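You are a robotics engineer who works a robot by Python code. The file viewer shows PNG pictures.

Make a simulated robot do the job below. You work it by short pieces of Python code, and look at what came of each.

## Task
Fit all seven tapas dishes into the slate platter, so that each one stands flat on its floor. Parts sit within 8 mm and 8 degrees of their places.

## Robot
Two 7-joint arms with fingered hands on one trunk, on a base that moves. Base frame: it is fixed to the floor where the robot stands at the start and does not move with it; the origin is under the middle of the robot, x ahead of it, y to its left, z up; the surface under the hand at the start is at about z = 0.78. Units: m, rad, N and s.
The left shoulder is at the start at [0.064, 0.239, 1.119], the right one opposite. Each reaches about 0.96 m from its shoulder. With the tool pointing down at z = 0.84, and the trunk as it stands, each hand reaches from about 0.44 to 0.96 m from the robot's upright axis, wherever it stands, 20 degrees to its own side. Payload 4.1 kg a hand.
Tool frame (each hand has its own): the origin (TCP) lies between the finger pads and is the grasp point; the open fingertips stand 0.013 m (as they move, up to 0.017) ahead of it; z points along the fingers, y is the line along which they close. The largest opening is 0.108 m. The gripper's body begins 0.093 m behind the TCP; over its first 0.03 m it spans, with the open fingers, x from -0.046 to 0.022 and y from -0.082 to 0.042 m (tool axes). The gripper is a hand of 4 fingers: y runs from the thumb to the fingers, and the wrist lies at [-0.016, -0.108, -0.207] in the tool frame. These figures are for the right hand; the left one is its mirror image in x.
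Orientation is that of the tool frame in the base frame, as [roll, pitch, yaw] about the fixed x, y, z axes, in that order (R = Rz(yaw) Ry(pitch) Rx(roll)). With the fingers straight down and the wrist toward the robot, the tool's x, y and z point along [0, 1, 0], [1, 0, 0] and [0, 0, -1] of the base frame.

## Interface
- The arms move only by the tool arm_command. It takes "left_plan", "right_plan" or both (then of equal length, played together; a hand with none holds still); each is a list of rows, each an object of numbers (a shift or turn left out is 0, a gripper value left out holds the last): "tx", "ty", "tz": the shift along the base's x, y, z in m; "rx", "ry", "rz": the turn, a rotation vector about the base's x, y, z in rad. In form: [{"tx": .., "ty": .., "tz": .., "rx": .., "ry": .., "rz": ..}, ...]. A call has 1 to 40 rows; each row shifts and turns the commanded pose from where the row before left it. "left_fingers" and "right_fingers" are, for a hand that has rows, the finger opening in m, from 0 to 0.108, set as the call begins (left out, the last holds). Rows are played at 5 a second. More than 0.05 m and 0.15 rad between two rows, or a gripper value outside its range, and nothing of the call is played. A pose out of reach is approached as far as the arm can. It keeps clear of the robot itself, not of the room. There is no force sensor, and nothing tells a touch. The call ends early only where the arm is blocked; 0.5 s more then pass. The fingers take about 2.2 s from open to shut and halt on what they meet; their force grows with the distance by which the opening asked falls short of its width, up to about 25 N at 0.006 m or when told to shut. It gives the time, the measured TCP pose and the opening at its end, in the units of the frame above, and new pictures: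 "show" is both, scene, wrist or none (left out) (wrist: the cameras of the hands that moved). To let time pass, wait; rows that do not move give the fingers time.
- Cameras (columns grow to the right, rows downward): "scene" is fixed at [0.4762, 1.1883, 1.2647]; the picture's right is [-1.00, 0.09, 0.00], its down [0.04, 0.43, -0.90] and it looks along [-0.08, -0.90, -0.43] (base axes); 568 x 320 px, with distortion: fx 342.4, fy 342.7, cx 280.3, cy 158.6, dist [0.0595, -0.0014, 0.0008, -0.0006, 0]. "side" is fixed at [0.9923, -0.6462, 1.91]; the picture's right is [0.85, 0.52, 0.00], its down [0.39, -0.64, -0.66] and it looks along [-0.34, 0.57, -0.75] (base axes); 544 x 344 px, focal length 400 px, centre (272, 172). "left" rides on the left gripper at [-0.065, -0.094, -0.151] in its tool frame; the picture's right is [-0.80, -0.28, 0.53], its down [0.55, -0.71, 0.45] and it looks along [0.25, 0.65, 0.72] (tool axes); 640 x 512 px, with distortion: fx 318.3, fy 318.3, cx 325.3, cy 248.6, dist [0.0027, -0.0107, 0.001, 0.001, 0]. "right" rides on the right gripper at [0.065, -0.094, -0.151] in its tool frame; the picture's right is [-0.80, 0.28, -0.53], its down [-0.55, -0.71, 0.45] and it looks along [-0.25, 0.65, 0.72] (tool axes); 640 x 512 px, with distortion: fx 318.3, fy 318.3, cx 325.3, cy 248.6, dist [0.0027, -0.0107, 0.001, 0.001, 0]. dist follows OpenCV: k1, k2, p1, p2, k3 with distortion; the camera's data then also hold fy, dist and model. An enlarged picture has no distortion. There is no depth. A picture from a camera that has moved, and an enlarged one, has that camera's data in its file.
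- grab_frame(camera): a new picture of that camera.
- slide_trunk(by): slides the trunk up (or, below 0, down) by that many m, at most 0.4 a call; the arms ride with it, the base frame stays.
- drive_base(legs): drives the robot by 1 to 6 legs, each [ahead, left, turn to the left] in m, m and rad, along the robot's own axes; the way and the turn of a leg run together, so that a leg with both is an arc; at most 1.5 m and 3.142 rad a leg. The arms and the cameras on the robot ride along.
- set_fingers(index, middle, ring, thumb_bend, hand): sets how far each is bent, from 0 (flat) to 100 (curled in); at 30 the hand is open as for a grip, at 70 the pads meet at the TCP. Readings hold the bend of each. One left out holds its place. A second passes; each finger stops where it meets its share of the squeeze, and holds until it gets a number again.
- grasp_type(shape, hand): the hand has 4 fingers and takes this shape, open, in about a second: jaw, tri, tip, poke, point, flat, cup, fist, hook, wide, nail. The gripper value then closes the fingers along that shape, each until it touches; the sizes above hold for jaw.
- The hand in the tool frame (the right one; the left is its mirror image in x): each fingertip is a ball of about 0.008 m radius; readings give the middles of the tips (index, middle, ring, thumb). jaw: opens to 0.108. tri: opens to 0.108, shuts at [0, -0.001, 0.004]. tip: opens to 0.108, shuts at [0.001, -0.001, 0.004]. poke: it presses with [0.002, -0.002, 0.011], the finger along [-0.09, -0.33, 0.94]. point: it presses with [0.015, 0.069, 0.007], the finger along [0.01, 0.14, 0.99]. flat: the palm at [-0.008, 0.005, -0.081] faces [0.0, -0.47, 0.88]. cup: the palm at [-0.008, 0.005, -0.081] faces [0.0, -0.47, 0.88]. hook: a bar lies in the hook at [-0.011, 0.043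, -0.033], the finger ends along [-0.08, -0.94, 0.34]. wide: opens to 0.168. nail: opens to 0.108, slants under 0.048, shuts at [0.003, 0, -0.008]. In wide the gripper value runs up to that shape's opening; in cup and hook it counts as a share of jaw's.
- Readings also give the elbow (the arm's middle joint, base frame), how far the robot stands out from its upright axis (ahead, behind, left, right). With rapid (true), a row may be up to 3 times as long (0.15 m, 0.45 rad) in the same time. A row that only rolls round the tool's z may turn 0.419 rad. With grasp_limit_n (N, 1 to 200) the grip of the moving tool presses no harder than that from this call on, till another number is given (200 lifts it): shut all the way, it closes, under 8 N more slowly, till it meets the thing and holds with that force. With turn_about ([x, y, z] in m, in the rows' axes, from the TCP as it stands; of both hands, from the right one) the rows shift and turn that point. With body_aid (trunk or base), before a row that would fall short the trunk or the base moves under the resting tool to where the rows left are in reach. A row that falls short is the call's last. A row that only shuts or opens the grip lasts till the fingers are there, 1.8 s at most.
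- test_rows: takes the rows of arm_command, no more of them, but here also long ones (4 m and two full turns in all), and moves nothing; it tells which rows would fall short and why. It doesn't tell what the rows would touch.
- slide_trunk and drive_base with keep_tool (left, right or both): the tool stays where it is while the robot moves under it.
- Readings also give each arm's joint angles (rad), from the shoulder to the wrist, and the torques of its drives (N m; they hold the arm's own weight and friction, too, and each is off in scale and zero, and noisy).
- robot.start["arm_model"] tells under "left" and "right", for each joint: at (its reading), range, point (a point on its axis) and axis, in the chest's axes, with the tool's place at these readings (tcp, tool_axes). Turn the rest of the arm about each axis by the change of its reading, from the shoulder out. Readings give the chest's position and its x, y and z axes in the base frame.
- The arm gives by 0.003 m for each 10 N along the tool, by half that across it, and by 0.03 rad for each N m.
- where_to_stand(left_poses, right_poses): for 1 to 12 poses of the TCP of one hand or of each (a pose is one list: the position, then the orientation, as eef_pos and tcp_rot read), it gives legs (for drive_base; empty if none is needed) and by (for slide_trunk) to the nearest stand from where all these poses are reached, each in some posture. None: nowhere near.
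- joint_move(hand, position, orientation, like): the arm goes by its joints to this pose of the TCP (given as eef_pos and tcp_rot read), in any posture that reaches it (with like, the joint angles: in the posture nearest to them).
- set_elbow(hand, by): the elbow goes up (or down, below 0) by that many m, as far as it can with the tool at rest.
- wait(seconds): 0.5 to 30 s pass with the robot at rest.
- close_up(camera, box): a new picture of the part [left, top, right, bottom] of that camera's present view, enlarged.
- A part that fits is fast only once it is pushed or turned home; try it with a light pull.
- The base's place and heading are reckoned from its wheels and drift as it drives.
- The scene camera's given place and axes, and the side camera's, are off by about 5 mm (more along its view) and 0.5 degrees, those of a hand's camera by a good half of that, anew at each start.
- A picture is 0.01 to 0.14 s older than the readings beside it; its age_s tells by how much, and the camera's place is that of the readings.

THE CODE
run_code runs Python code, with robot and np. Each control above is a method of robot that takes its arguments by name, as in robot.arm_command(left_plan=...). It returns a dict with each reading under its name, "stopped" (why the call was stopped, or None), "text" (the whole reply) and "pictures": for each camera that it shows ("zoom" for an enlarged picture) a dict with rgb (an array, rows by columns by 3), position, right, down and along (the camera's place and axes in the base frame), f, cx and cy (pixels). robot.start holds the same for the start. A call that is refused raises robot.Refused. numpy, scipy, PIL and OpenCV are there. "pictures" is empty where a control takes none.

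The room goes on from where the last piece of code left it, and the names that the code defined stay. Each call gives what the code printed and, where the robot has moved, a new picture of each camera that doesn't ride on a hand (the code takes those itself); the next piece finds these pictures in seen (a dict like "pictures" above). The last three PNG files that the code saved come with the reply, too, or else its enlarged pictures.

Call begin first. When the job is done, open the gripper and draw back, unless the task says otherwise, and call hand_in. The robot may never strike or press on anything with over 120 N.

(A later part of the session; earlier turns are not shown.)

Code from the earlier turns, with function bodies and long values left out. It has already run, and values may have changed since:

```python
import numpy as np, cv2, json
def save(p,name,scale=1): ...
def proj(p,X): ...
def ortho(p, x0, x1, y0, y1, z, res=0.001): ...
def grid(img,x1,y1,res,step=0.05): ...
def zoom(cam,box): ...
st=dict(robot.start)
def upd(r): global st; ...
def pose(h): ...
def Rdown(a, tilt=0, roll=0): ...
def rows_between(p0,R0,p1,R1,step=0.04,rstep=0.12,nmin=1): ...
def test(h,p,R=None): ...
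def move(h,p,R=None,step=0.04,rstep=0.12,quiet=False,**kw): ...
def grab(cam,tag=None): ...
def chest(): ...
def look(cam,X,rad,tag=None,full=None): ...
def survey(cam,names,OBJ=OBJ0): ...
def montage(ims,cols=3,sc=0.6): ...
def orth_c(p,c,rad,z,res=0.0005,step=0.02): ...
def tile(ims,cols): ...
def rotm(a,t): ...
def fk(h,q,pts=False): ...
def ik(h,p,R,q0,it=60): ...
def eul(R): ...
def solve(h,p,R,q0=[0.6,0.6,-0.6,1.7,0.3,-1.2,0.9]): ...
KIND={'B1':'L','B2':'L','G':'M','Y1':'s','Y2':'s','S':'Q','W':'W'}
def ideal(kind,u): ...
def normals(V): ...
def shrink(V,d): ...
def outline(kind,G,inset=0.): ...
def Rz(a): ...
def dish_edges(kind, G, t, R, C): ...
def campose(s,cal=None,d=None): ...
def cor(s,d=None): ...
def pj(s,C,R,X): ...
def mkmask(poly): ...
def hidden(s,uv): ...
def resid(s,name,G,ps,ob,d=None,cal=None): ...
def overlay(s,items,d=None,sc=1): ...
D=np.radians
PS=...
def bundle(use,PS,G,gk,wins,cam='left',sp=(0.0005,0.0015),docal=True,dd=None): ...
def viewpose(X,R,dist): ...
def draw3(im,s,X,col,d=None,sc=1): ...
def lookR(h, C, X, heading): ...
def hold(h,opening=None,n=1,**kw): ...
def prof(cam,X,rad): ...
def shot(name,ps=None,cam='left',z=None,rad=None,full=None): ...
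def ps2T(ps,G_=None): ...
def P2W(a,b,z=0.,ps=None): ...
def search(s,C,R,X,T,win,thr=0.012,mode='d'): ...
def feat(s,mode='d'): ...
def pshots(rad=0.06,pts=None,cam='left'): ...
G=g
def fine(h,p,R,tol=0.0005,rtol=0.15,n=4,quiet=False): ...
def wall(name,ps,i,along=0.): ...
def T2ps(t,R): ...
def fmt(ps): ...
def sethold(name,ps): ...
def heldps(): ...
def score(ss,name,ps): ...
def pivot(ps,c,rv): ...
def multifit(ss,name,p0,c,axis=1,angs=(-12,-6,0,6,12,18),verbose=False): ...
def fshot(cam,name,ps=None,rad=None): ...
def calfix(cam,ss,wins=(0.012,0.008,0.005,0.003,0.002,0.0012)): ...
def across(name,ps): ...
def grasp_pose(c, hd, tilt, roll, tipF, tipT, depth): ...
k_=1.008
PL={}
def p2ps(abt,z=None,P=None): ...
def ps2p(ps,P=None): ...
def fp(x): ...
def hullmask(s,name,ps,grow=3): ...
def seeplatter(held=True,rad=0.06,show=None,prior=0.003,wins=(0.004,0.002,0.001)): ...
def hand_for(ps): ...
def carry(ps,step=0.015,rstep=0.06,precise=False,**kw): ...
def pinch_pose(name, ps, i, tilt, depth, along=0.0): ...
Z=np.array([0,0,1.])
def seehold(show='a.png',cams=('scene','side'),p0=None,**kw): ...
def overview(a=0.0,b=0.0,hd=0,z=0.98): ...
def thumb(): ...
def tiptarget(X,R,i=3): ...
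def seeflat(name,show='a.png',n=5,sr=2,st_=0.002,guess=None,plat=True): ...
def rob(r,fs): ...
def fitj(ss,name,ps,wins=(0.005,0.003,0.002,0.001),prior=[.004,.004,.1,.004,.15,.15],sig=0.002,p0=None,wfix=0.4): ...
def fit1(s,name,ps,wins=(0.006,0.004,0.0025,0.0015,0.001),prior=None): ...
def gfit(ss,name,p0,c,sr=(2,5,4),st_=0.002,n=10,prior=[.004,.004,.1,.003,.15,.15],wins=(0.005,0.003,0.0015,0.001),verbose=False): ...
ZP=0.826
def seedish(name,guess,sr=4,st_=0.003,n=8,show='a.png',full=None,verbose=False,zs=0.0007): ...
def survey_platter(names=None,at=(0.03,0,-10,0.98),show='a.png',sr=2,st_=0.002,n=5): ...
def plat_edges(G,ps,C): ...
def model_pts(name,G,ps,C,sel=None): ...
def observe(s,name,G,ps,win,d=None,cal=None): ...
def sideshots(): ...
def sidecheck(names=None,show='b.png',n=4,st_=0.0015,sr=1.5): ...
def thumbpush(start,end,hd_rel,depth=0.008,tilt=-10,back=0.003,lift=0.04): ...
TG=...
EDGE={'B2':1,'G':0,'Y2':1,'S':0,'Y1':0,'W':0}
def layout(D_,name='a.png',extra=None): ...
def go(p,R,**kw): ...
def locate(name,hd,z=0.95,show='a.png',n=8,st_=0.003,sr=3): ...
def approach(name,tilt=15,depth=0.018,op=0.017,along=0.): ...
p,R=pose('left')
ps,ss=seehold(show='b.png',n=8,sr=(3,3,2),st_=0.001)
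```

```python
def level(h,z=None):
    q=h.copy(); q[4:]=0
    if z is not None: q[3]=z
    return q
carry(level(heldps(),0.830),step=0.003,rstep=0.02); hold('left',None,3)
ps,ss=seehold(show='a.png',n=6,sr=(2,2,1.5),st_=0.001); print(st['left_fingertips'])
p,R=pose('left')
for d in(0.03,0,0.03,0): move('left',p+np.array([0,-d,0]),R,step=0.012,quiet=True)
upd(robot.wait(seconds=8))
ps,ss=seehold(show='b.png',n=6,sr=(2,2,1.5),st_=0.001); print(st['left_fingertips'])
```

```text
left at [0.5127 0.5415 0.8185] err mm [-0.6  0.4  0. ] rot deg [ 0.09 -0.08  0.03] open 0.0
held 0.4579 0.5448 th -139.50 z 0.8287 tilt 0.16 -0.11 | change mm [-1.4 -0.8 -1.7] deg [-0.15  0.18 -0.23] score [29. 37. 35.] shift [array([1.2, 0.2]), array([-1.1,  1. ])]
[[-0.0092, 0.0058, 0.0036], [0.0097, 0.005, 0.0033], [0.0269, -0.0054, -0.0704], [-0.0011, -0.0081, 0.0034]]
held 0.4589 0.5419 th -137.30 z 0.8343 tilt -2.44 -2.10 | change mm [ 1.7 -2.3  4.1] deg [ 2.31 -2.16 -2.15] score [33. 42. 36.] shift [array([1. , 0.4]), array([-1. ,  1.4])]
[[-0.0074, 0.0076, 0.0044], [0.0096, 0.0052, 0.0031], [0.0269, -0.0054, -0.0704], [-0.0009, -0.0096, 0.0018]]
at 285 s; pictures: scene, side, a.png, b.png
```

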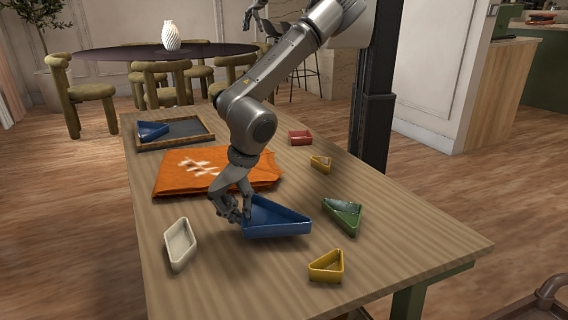

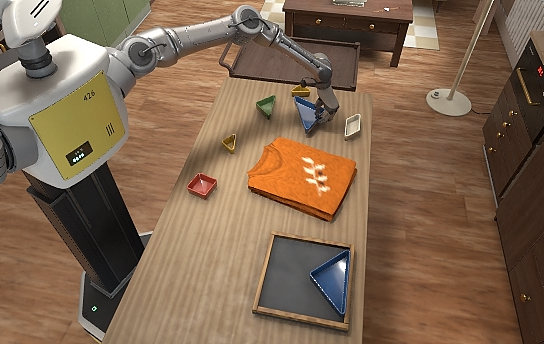

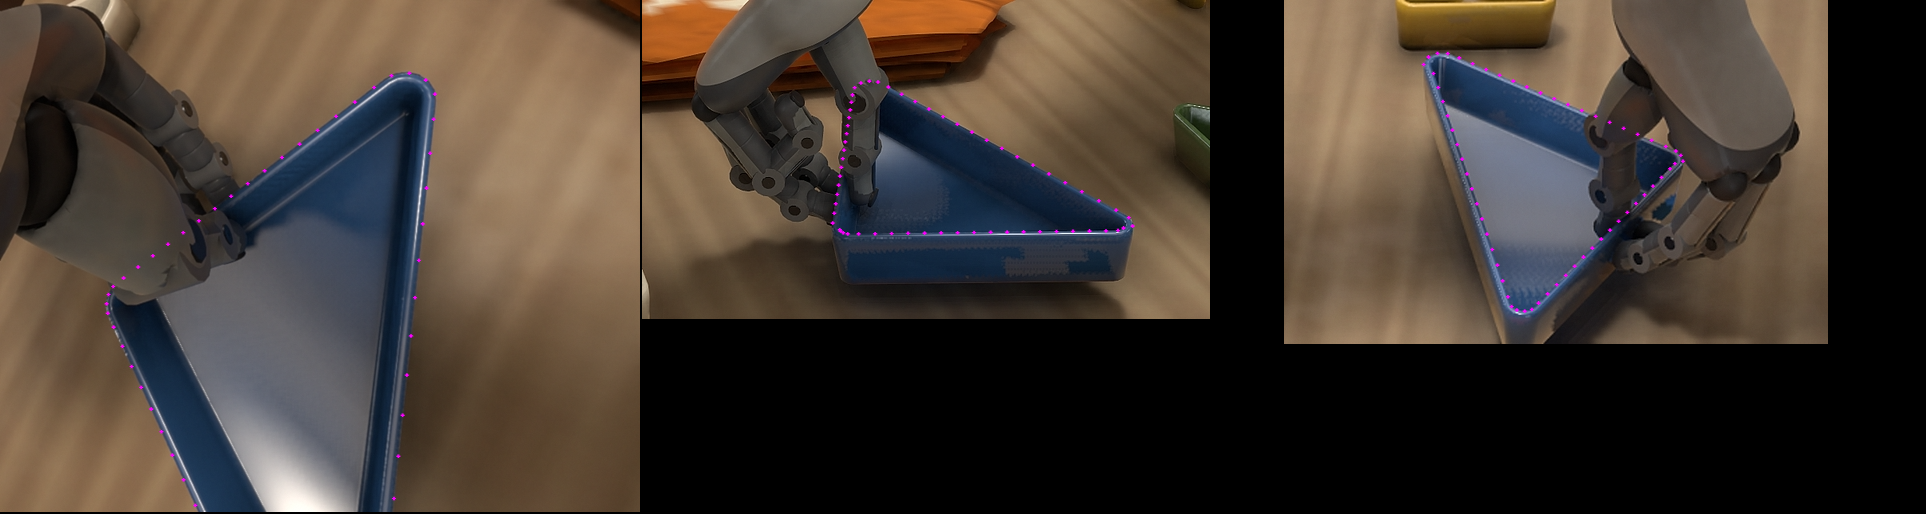

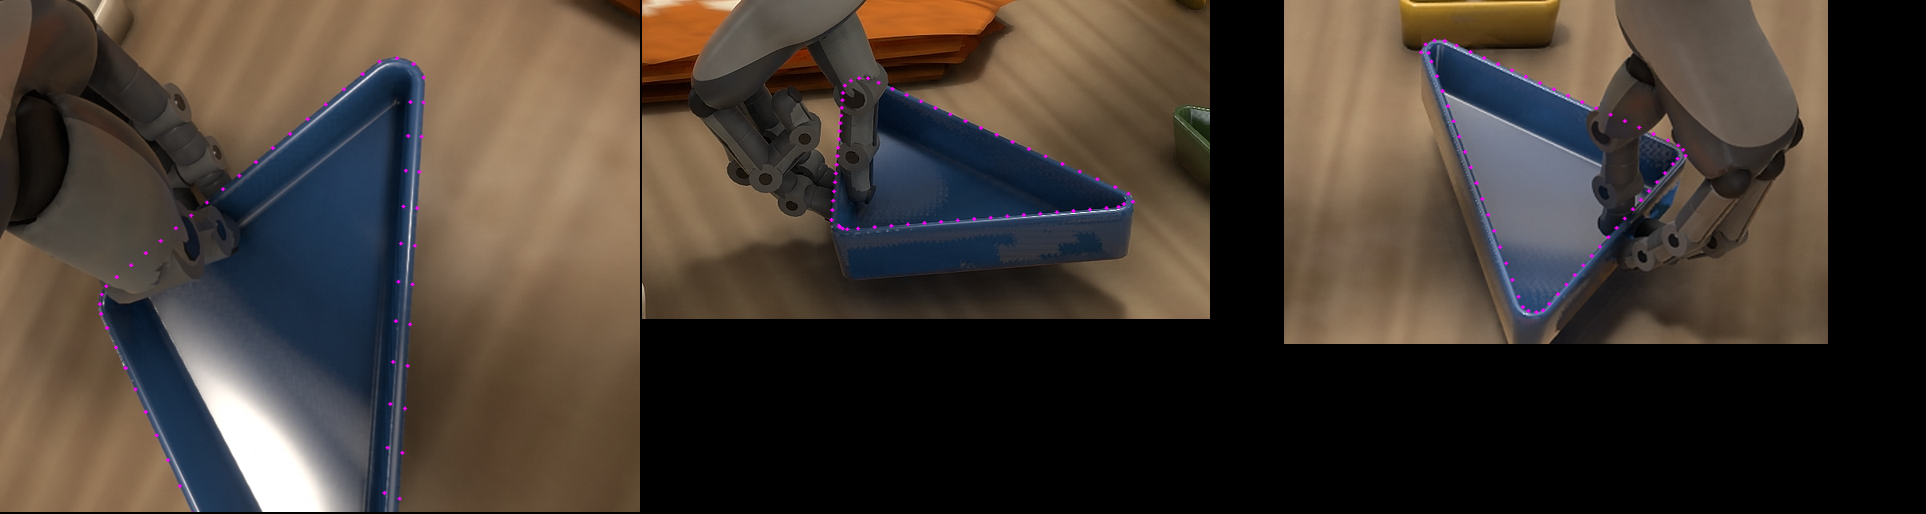

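```python
upd(robot.wait(seconds=12))
ps,ss=seehold(show='b.png',n=5,sr=(2,2,1.5),st_=0.001); print(st['left_fingertips'],st['left_bend'])
```

```text
held 0.4589 0.5432 th -139.06 z 0.8330 tilt -2.16 -0.78 | change mm [ 0.   1.5 -1.3] deg [-1.98  0.09  1.47] score [27. 36. 39.] shift [array([0.6, 0.4]), array([-0.4,  1.3])]
[[-0.0074, 0.0076, 0.0044], [0.0096, 0.0052, 0.0031], [0.0269, -0.0054, -0.0704], [-0.0009, -0.0096, 0.0018]] [70.0, 71.0, 100.0, 68.0]
at 297 s; pictures: scene, side, b.png
```

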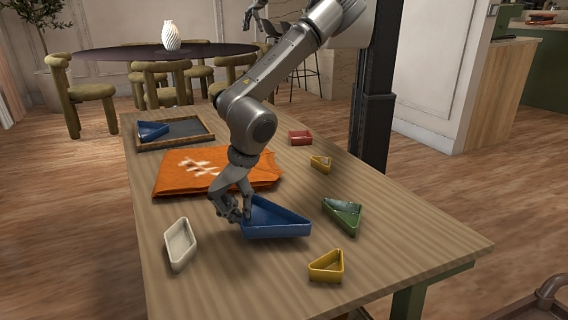

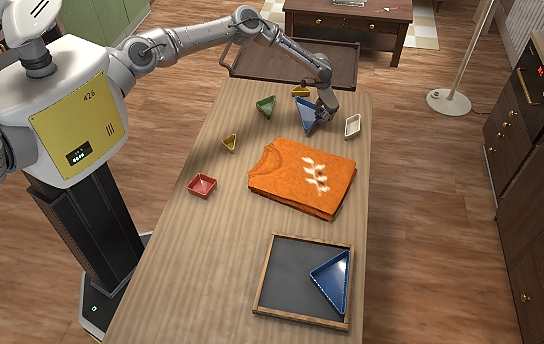

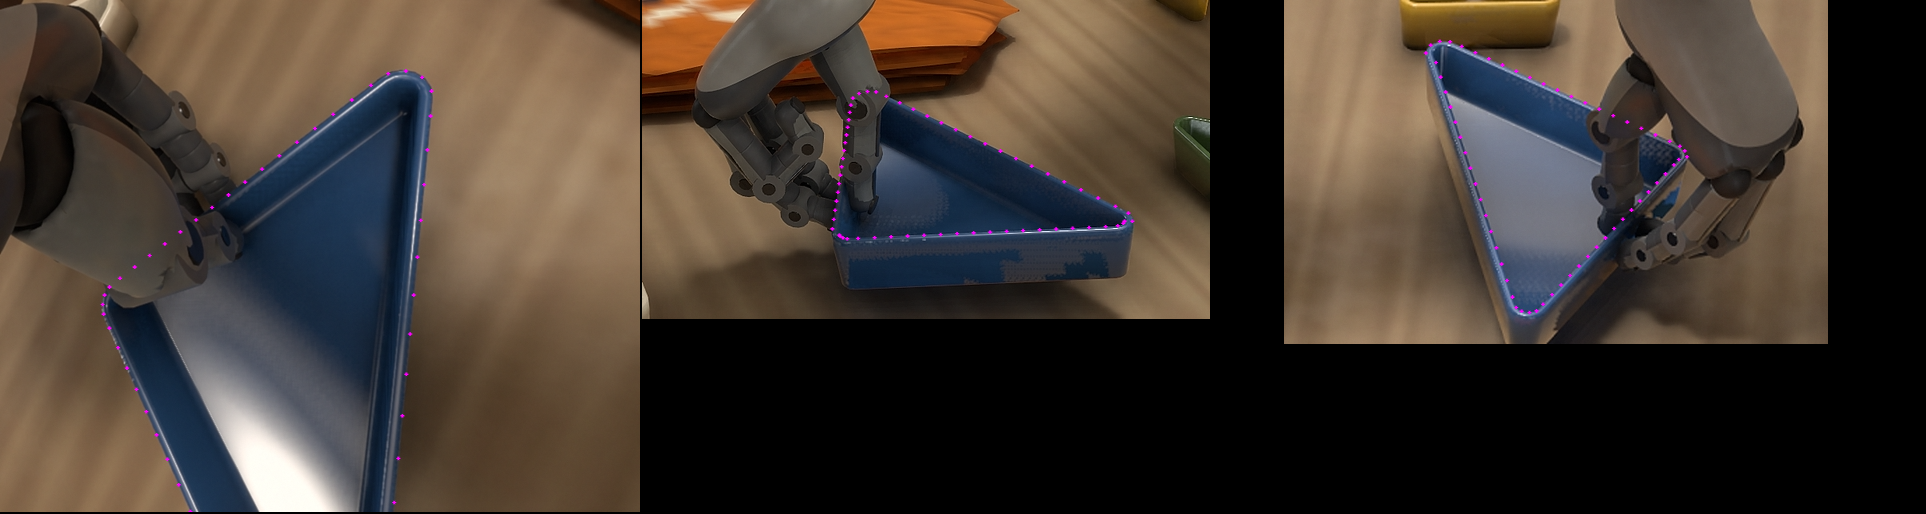

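```python
def wrap(ps,ref): 
    q=ps.copy(); q[2]=ref+((q[2]-ref+np.pi)%(2*np.pi)-np.pi); return q
h=level(heldps(),0.885); carry(h,step=0.008)
tgt=np.r_[p2ps(np.array(TG['B2'])+[-0.011,-0.005,0],0.885),0,0]; tgt=wrap(tgt,h[2])
mid=(h+tgt)/2; mid[0]+=0.03
print(test('left',*hand_for(mid))[:60]); carry(mid,step=0.015,rstep=0.06)
ps,ss=seehold(show='a.png',n=3,sr=(2,2,1.5),st_=0.001,cams=('scene',)); print(st['left_fingertips'],st['left_joint angles'])
```

```text
left at [0.5139 0.5427 0.8739] err mm [ 1.5  1.7 -0.3] rot deg [-0.02  0.11 -0.2 ] open 0.0009
every row is in reach
left fingertips at the last pose, as n
left at [0.667  0.2044 0.8748] err mm [ 0.  -1.3  0.6] rot deg [-0.19 -0.17  0.04] open 0.0005
held 0.6403 0.2517 th 164.41 z 0.8856 tilt 1.44 -0.94 | change mm [1.6 1.8 0.3] deg [-0.81  1.3  -1.15] score [33. 44.] shift [array([1.2, 0.2])]
[[-0.0102, 0.0069, 0.0039], [0.0096, 0.0052, 0.0031], [0.0269, -0.0054, -0.0704], [-0.0009, -0.0096, 0.0018]] [1.049, 1.295, -1.449, 1.609, 1.827, -0.827, -0.761]
at 304 s; pictures: scene, side, a.png
```

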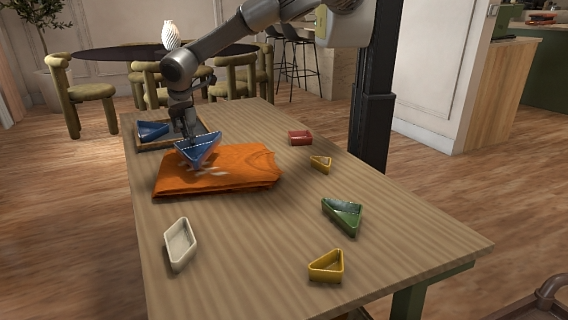

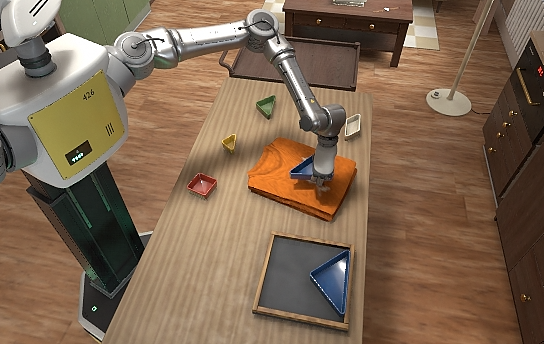

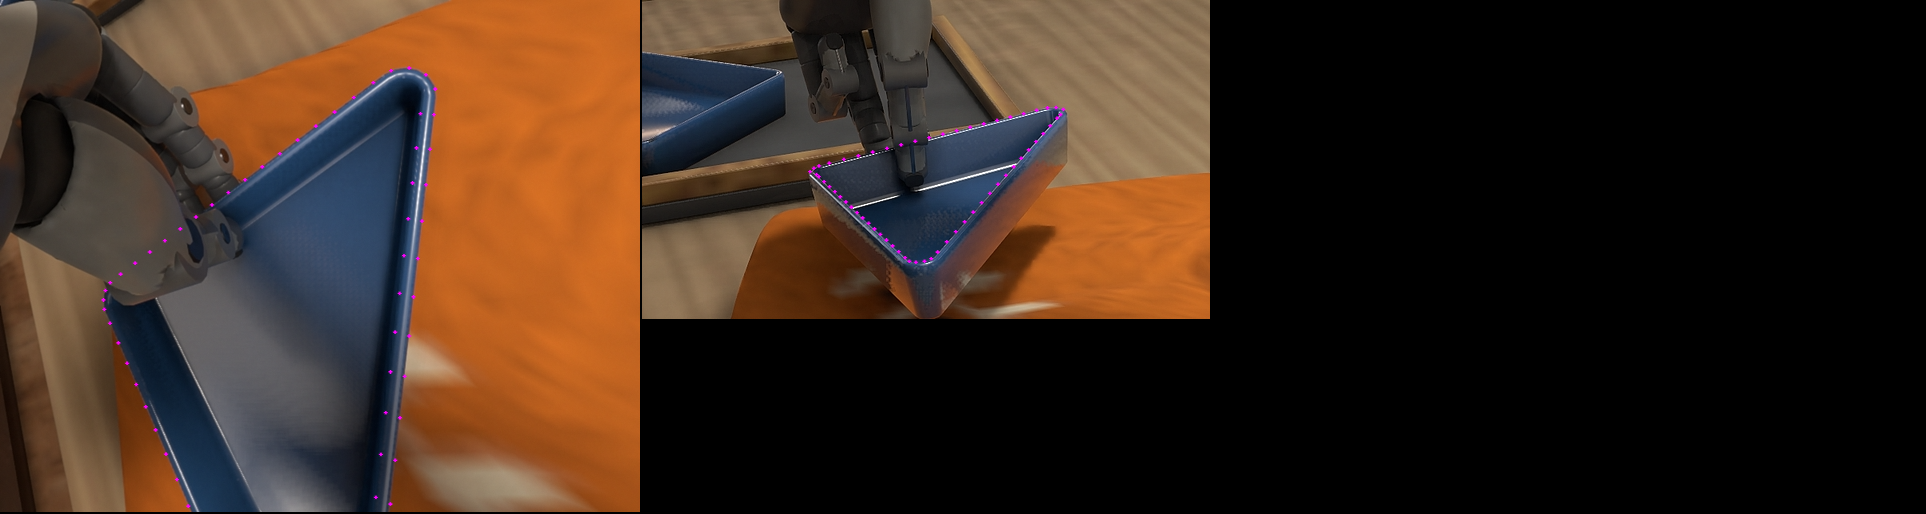

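```python
def poly(name,abt,inset=0.):
    P,N=outline(KIND[name],G,inset); return P@Rz(D(abt[2]))[:2,:2].T+np.array(abt[:2])
def gap(P,Q):
    # signed clearance of two convex outlines (largest separation over edge normals)
    best=-1
    for X,Y in((P,Q),(Q,P)):
        E=np.roll(X,-1,0)-X; n=np.c_[E[:,1],-E[:,0]]; n/=np.linalg.norm(n,axis=1)[:,None]
        best=max(best,((Y[None]-X[:,None])*n[:,None]).sum(2).min(1).max())
    return best
def gaps(name,ps=None,abt=None,bottom=True):
    if abt is not None: P=poly(name,abt)
    else:
        t,R=ps2T(ps); O,N=outline(KIND[name],G); X=np.c_[O,np.full(len(O),-G['H']*bottom)]@R.T+t
        P=((X-[PS['P'][0],PS['P'][1],0])@Rz(PS['P'][2]))[:,:2]; zl=(X[:,2].min(),X[:,2].max())
    L=G['Lp']/2; o={'far':L-P[:,0].max(),'near':L+P[:,0].min(),'left':L-P[:,1].max(),'right':L+P[:,1].min()}
    o.update({n:gap(P,poly(n,PL[n])) for n in PL if n!=name})
    print('  gaps mm',{k:round(float(v)*1000,1) for k,v in o.items() if v<0.02},'' if abt is not None else 'bottom over slate %.1f..%.1f'%((zl[0]-G['zf'])*1000,(zl[1]-G['zf'])*1000))
    return o
print(test('left',*hand_for(tgt))[:60]); carry(tgt,step=0.015,rstep=0.06)
tgt[3]=0.868; carry(tgt,step=0.005)
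ps,ss=seehold(show='a.png',n=5,sr=(2,2,1.5),st_=0.001); print(fp(ps2p(ps))); gaps('B2',ps); print(st['left_joint angles'])
Pn=seeplatter(show='b.png')
```

```text
every row is in reach
left fingertips at the last pose, as n
left at [ 0.7361 -0.0884  0.874 ] err mm [0.7 1.5 0.2] rot deg [0.11 0.25 0.21] open 0.0007
left at [ 0.7354 -0.0915  0.8558] err mm [-0.  -1.6 -1. ] rot deg [ 0.06 -0.06  0.27] open 0.0002
held 0.7590 -0.0422 th 110.15 z 0.8655 tilt -0.66 -0.84 | change mm [ 0.8  0.1 -1.5] deg [ 0.46 -0.59 -0.8 ] score [24. 38. 32.] shift [array([0. , 2.4]), array([-0.4, -0.8])]
a -11.0 b 74.1 th 90.73
  gaps mm {'near': 7.1, 'left': 6.6, 'B1': 8.8} bottom over slate 38.5..41.3
[1.234, 0.681, -1.449, 1.381, 1.782, -1.117, -1.269]
platter 0.7916 -0.1078 th 18.85 change mm [-2.4  0.6] 91 0.18 3
at 311 s; pictures: scene, side, a.png, b.png
```

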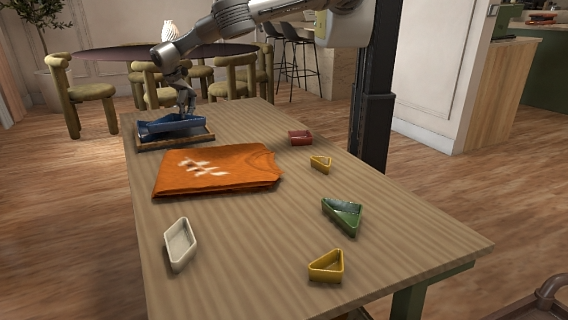

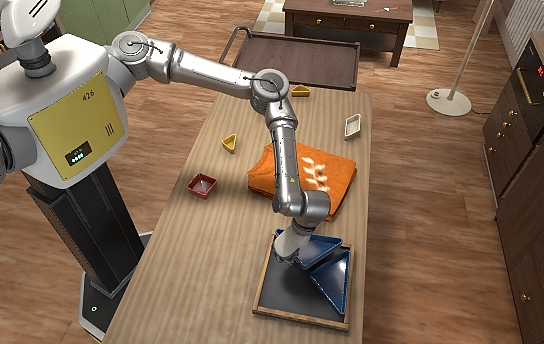

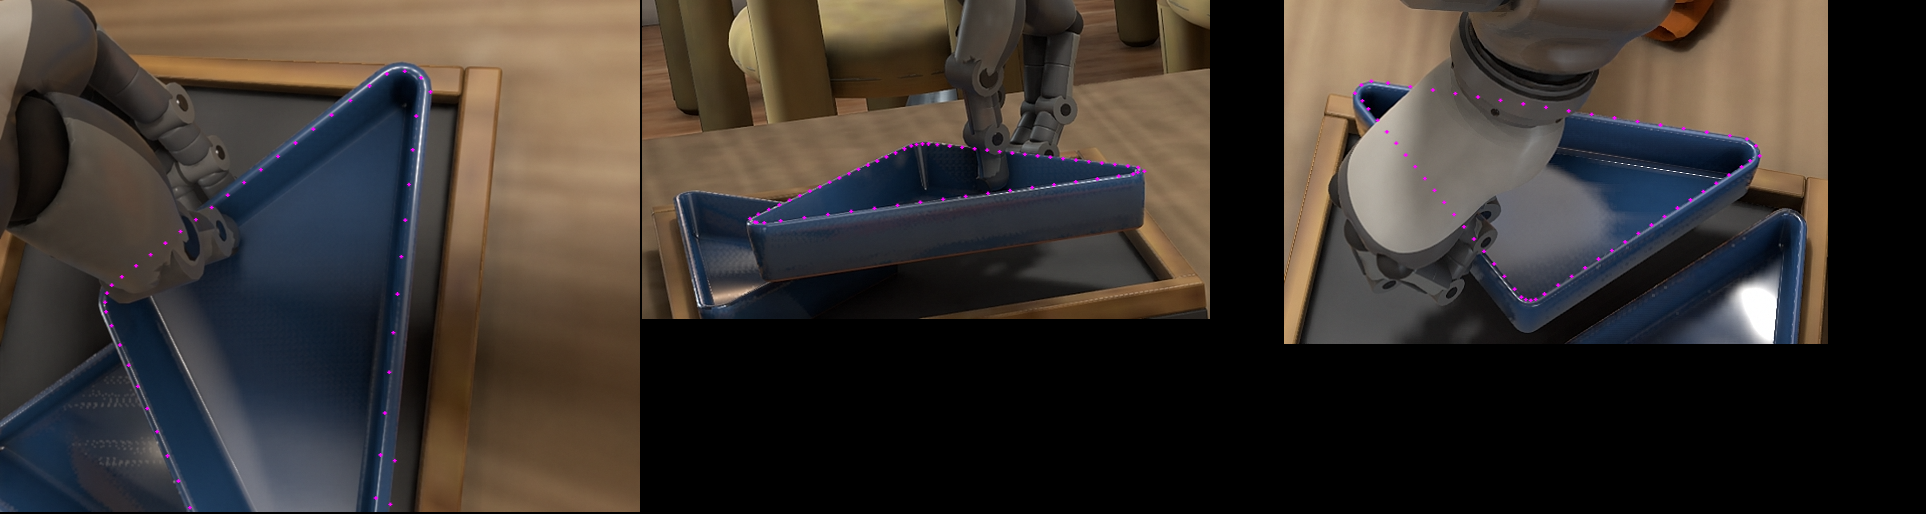

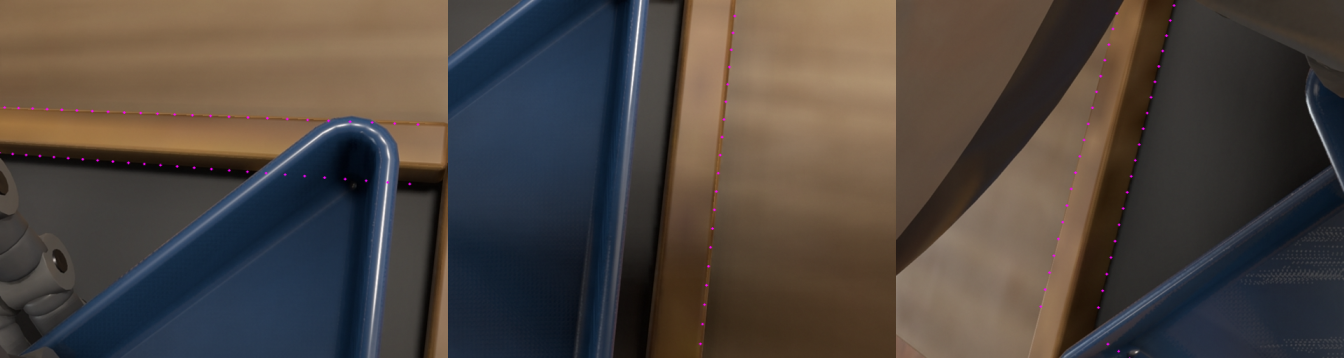

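```python
PS['P']=(PS['P']+Pn)/2
def tg6(abt,z): return wrap(np.r_[p2ps(abt,z),0,0],heldps()[2])
off=np.array(TG['B2'])+[-0.011,-0.006,0]
carry(tg6(off,0.848),step=0.004)
ps,ss=seehold(show=None,n=4,sr=(1.5,1.5,1),st_=0.001); print(fp(ps2p(ps))); gaps('B2',ps)
carry(tg6(off,0.831),step=0.003)
ps,ss=seehold(show='a.png',n=4,sr=(1.5,1.5,1),st_=0.001); print(fp(ps2p(ps))); gaps('B2',ps)
```

```text
left at [ 0.7335 -0.0892  0.8416] err mm [0.1 1.  2.3] rot deg [-0.28 -0.17 -0.6 ] open 0.0012
held 0.7576 -0.0396 th 110.28 z 0.8485 tilt -0.84 1.05 | change mm [-1.   0.7 -1.6] deg [ 1.74 -0.77  0.72] score [31. 30. 30.] shift [array([0.8, 2.9]), array([-0.2, -1.2])]
a -10.8 b 76.2 th 91.14
  gaps mm {'near': 7.1, 'left': 4.9, 'B1': 9.2} bottom over slate 20.5..24.0
left at [ 0.7325 -0.0913  0.824 ] err mm [-0.3 -1.1  0. ] rot deg [ 0.38 -0.07  0.11] open 0.0012
held 0.7566 -0.0417 th 109.19 z 0.8355 tilt 0.06 0.98 | change mm [-1.   0.6  4.1] deg [-0.06  0.24  1.32] score [26. 35. 31.] shift [array([ 0.5, -0.3]), array([-0.8, -3.4])]
a -12.5 b 74.6 th 90.05
  gaps mm {'near': 5.5, 'left': 8.1, 'B1': 10.1} bottom over slate 8.8..10.8
at 314 s; pictures: scene, side, a.png
```

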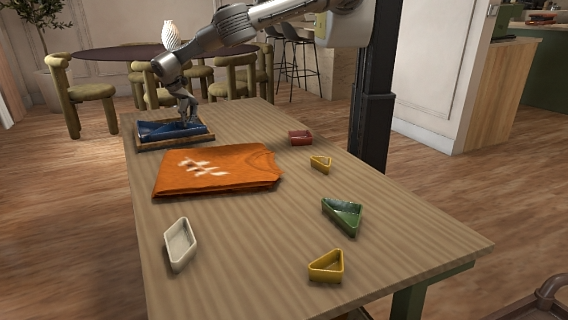

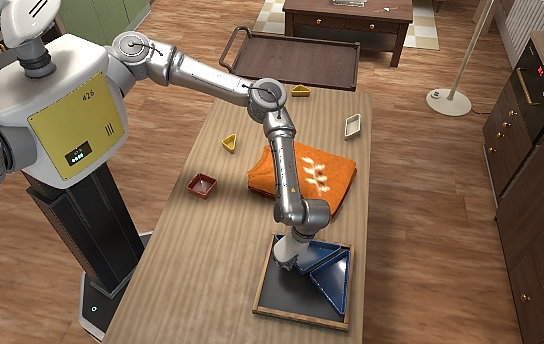

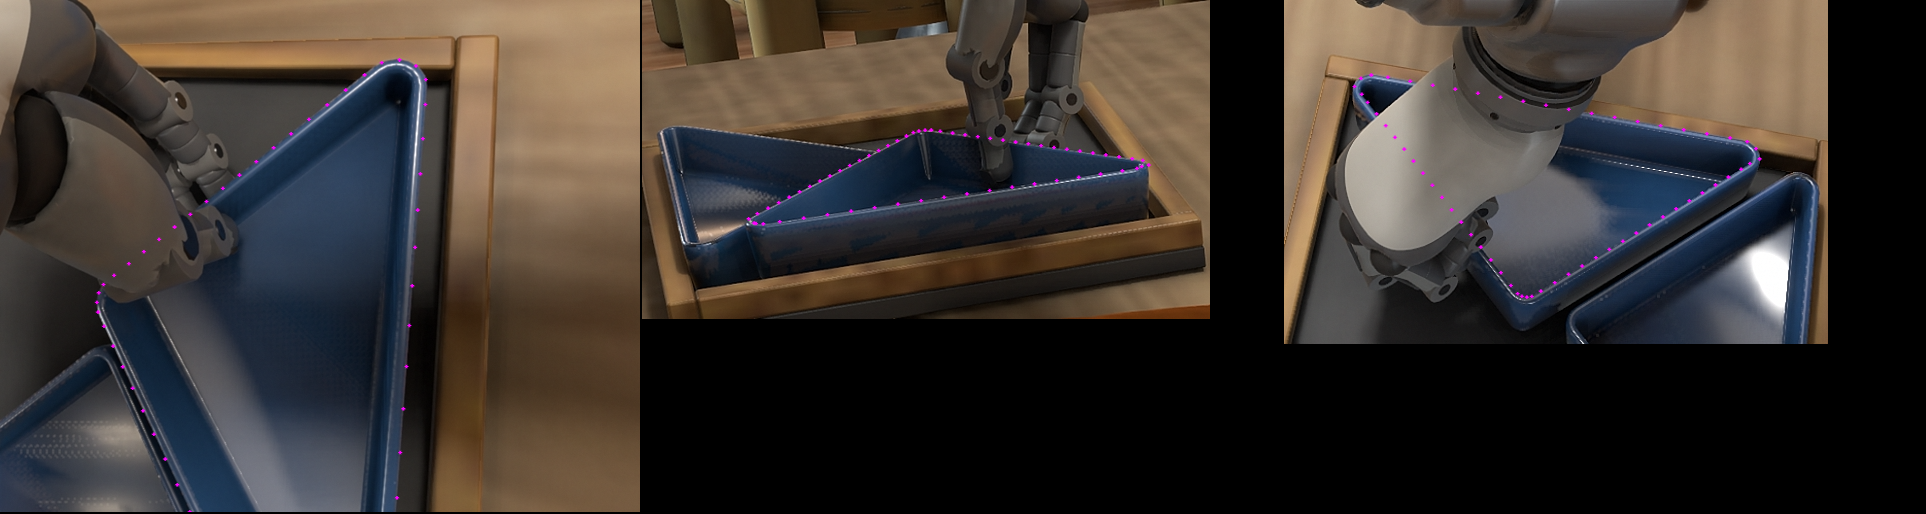

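```python
p,R=pose('left'); A=Rz(PS['P'][2])[:,0]; B=Rz(PS['P'][2])[:,1]
p[2]=0.817; move('left',p,R,step=0.002)
p=p+A*0.012+B*0.007; move('left',p,R,step=0.002)
p[2]=0.8142; move('left',p,R,step=0.0015)
q=level(heldps(),ZP); ps,ss=seehold(show='a.png',p0=q,n=5,sr=(0.5,0.5,1.5),st_=0.0015,prior=[.004,.004,.1,.001,.01,.01]); print(fp(ps2p(ps))); gaps('B2',ps)
```

```text
left at [ 0.7316 -0.0918  0.8154] err mm [-0.9 -0.5 -1.6] rot deg [-0.1   0.06  0.12] open 0.0012
left at [ 0.7436 -0.0801  0.8166] err mm [ 2.1  0.7 -0.4] rot deg [-0.1   0.06  0.12] open 0.0012
left at [ 0.7396 -0.0815  0.8141] err mm [-1.9 -0.7 -0.1] rot deg [-0.1   0.06  0.12] open 0.0008
held 0.7639 -0.0323 th 108.91 z 0.8276 tilt 0.21 0.01 | change mm [ 0.3 -0.5  2.2] deg [-0.39  0.07 -1.04] score [36. 34. 23.] shift [array([ 1.2, -0.6]), array([-1.8, -3.6])]
a -2.5 b 81.1 th 89.77
  gaps mm {'near': 15.5, 'left': 0.8, 'B1': 7.8} bottom over slate 1.3..2.1
at 319 s; pictures: scene, side, a.png
```

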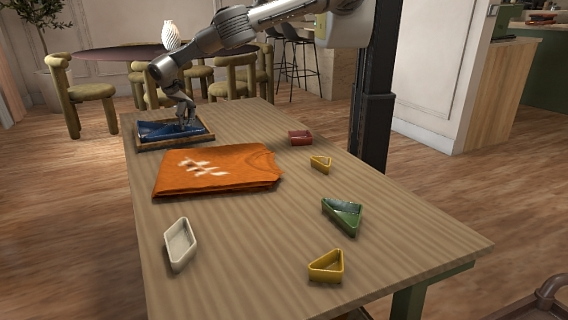

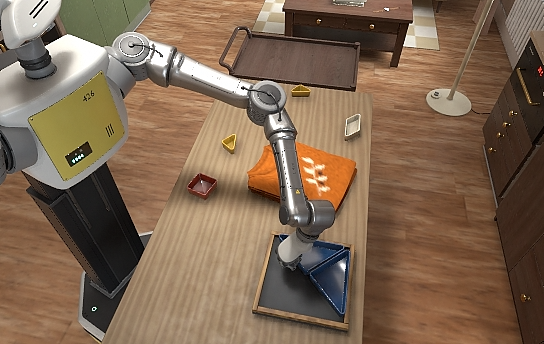

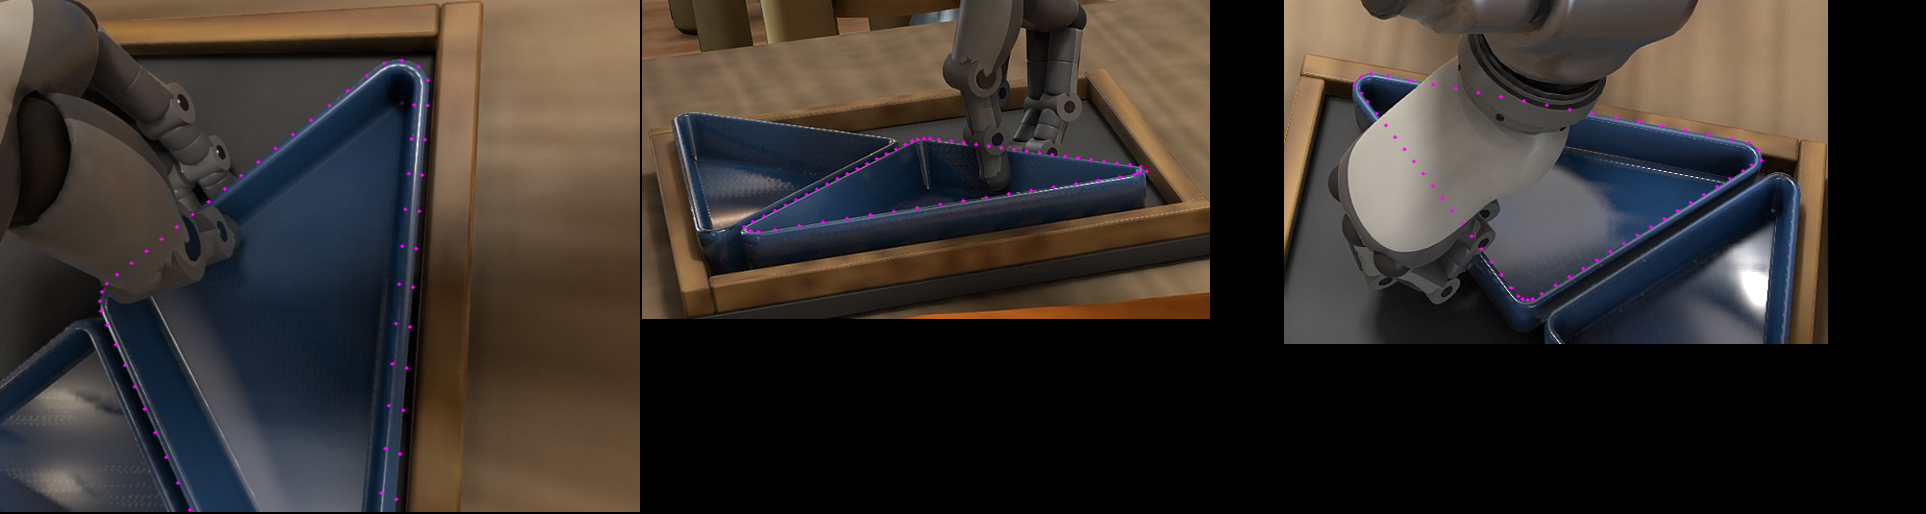

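```python
p,R=pose('left'); move('left',p+A*0.004+B*0.0015-Z*0.0005,R,step=0.0015)
def release(op=0.016,lift=0.045):
    hold('left',op,2); p,R=pose('left'); move('left',p+Z*lift,R,step=0.006,quiet=True)
PL['B2']=ps2p(heldps()); release()
p,R=pose('left'); move('left',p+Z*0.08,R,quiet=True)
s=survey_platter(at=(0.0,0.02,-40,1.03),n=10); gaps('B2',abt=PL['B2'])
```

```text
left at [ 0.7426 -0.0784  0.8148] err mm [-0.3  0.4  1.2] rot deg [ 0.03  0.05 -0.  ] open 0.0008
platter 0.7931 -0.1085 th 19.22 change mm [ 0.2 -0.4] 107 0.05 5
B1 0.8720 -0.0817 th 19.31 z 0.8261 score [52.] in platter: a 83.3 b -0.6 th 0.08
B2 0.7662 -0.0303 th 108.67 z 0.8262 score [30.] in platter: a 0.4 b 82.8 th 89.44
  gaps mm {'far': 17.3, 'near': 18.8, 'left': -1.3, 'B1': 6.0}
at 328 s; pictures: scene, side, a.png
```

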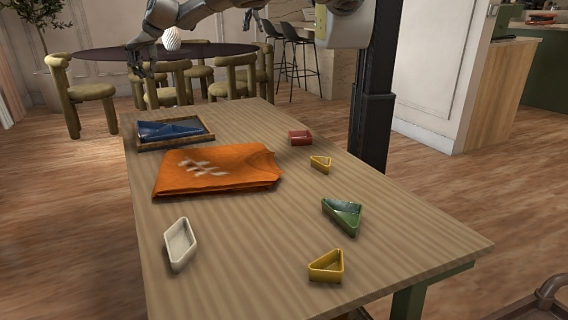

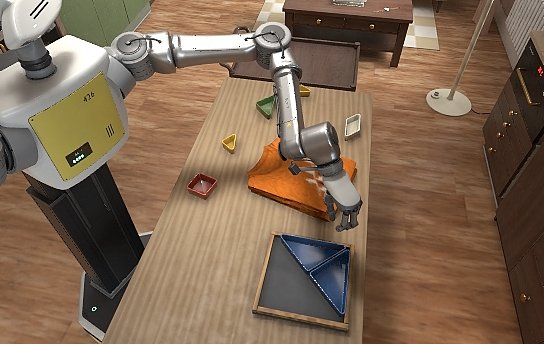

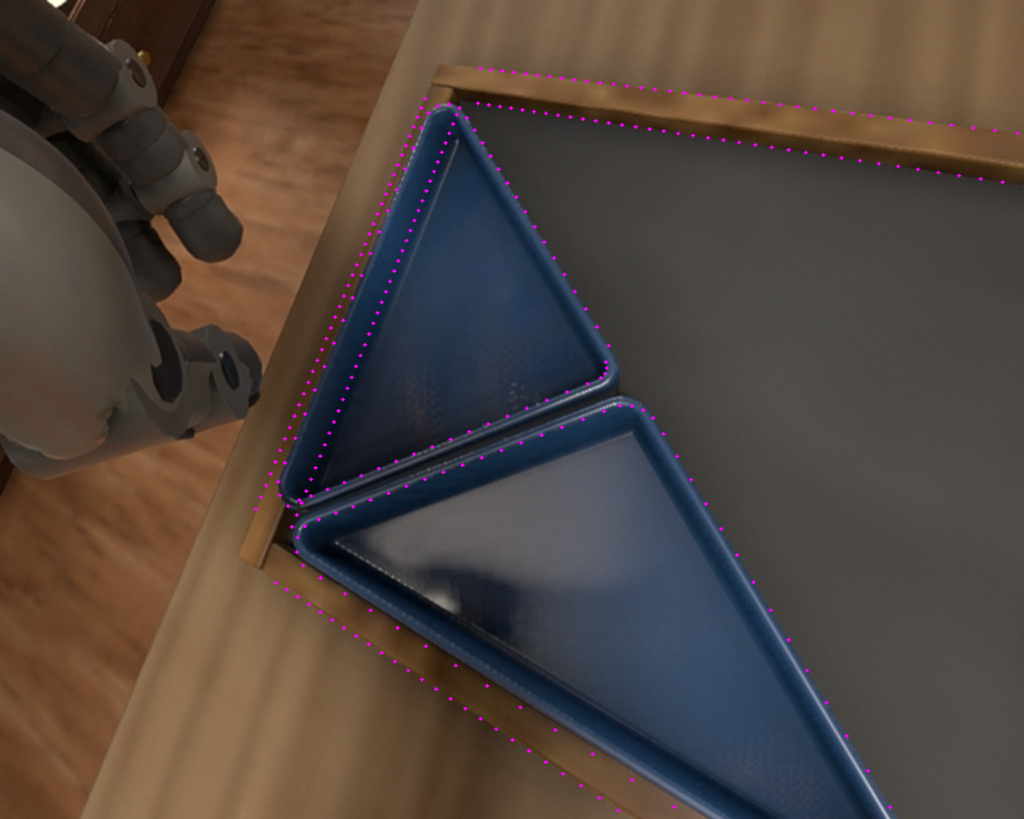

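```python
def survey_platter(names=None,show='a.png',sr=1.5,st_=0.002,n=10,C=(0,0,1.22),hd=-30):
    pos,R=lookR('left',P2W(*C),P2W(0.01,0.0,0.81),np.degrees(PS['P'][2])+hd); go(pos,R,quiet=True)
    Pn=seeplatter(held=False); PS['P']=Pn; items=[('P',Pn)]
    for nm in names or list(PL):
        ps,s=seedish(nm,p2ps(PL[nm]),sr=sr,st_=st_,n=n,show=None); PL[nm]=ps2p(ps); items.append((nm,ps))
    s=shot('P')
    if show: save(overlay(s,items,sc=1.8),show)
    for nm in names or list(PL): print(nm,'off its place: mm',((PL[nm][:2]-TG[nm][:2])*1000).round(1),'deg',round((PL[nm][2]-TG[nm][2]+180)%360-180,2),end=''); gaps(nm,abt=PL[nm])
    return s
s=survey_platter()
```

```text
platter 0.7929 -0.1086 th 19.42 change mm [-0.2 -0.1] 185 0.07 7
B1 0.8715 -0.0814 th 19.43 z 0.8268 score [67.] in platter: a 83.2 b -0.5 th 0.00
B2 0.7691 -0.0319 th 108.74 z 0.8273 score [66.] in platter: a 3.1 b 80.2 th 89.32
B1 off its place: mm [ 2.5 -0.5] deg 0.0  gaps mm {'far': -0.9, 'left': 18.6, 'right': 17.5, 'B2': 2.1} 
B2 off its place: mm [ 3.1 -0.4] deg -0.68  gaps mm {'far': 14.6, 'left': 1.0, 'B1': 2.1}
at 329 s; pictures: scene, side, a.png
```

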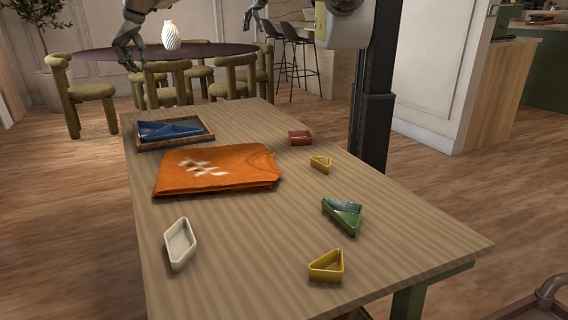

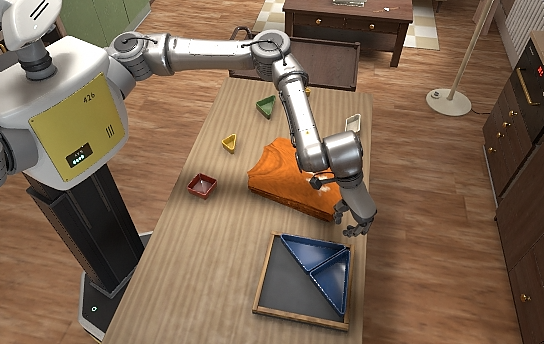

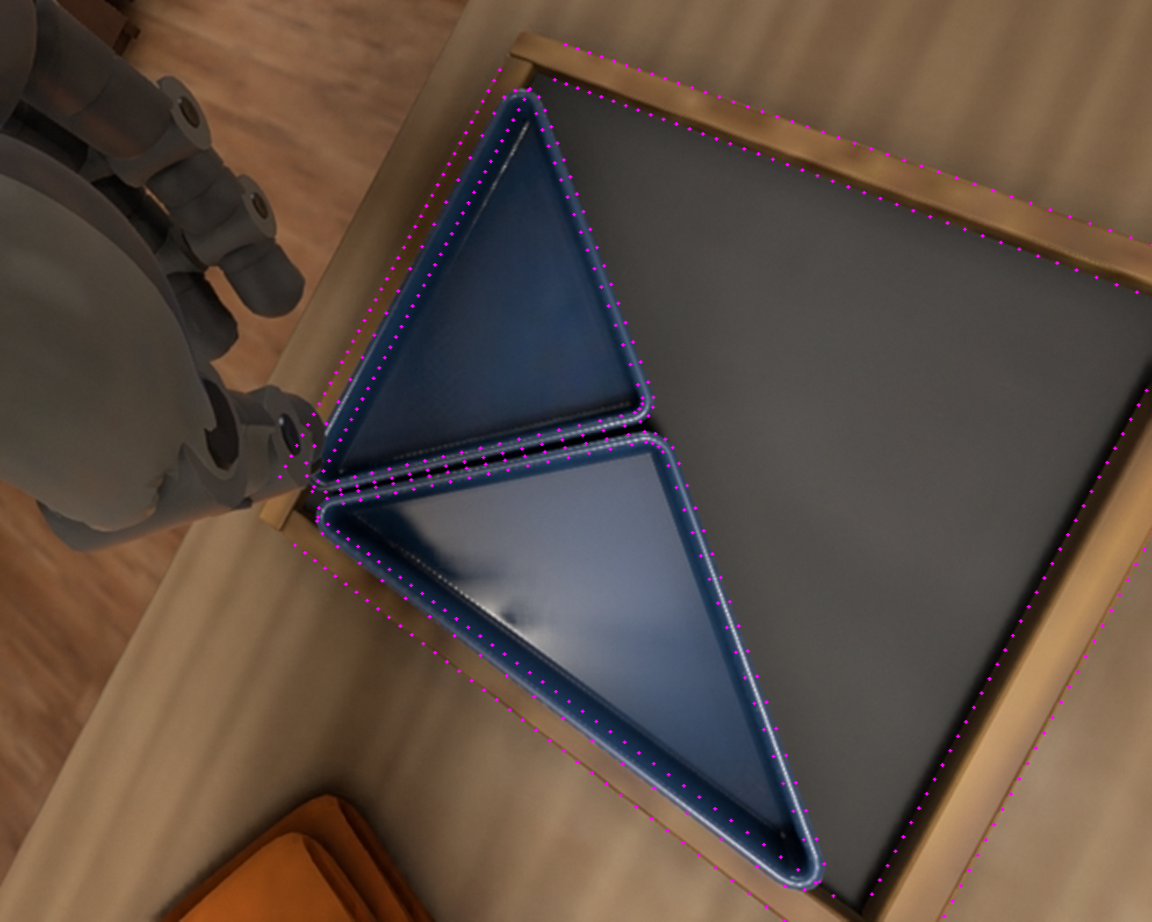

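```python
go([0.62,0.25,1.02],Rdown(10),quiet=True); go([0.45,0.5,0.98],Rdown(20),quiet=True)
locate('G',20,z=0.93)
p,R=approach('G',tilt=9,depth=0.018); ps,ss=seehold(show='b.png',n=3,sr=(1,1,1),st_=0.001,cams=('scene',)); print(st['left_joint angles'])
```

```text
left at [0.2708 0.585  0.9322] err mm [-1.8  1.4  2.2] rot deg [-0.   -0.16 -0.05] open 0.0153
G 0.2714 0.5206 th 20.13 z 0.8128 score [34.] in platter: a -282.6 b 766.8 th 0.70
left at [0.2947 0.5301 0.868 ] err mm [-1.1  0.6 -1.3] rot deg [ 0.24 -0.    0.05] open 0.0153
G 0.2742 0.5185 th 20.01 z 0.8125 score [37.] in platter: a -280.6 b 763.9 th 0.59
fine 1 [0.2991 0.5266 0.7993] err mm [ 0.4 -0.8 -0. ] rot [-0.26 -0.12  0.05]
held 0.2762 0.5181 th 20.08 z 0.8084 tilt 0.26 0.52 | change mm [ 2.  -0.4 -3.7] deg [0.07 0.26 0.52] score [32. 25.] shift [array([-2.6,  1.9])]
[0.703, 1.77, -2.15, 1.653, 1.77, 0.349, 0.262]
at 342 s; pictures: scene, side, a.png, b.png
```

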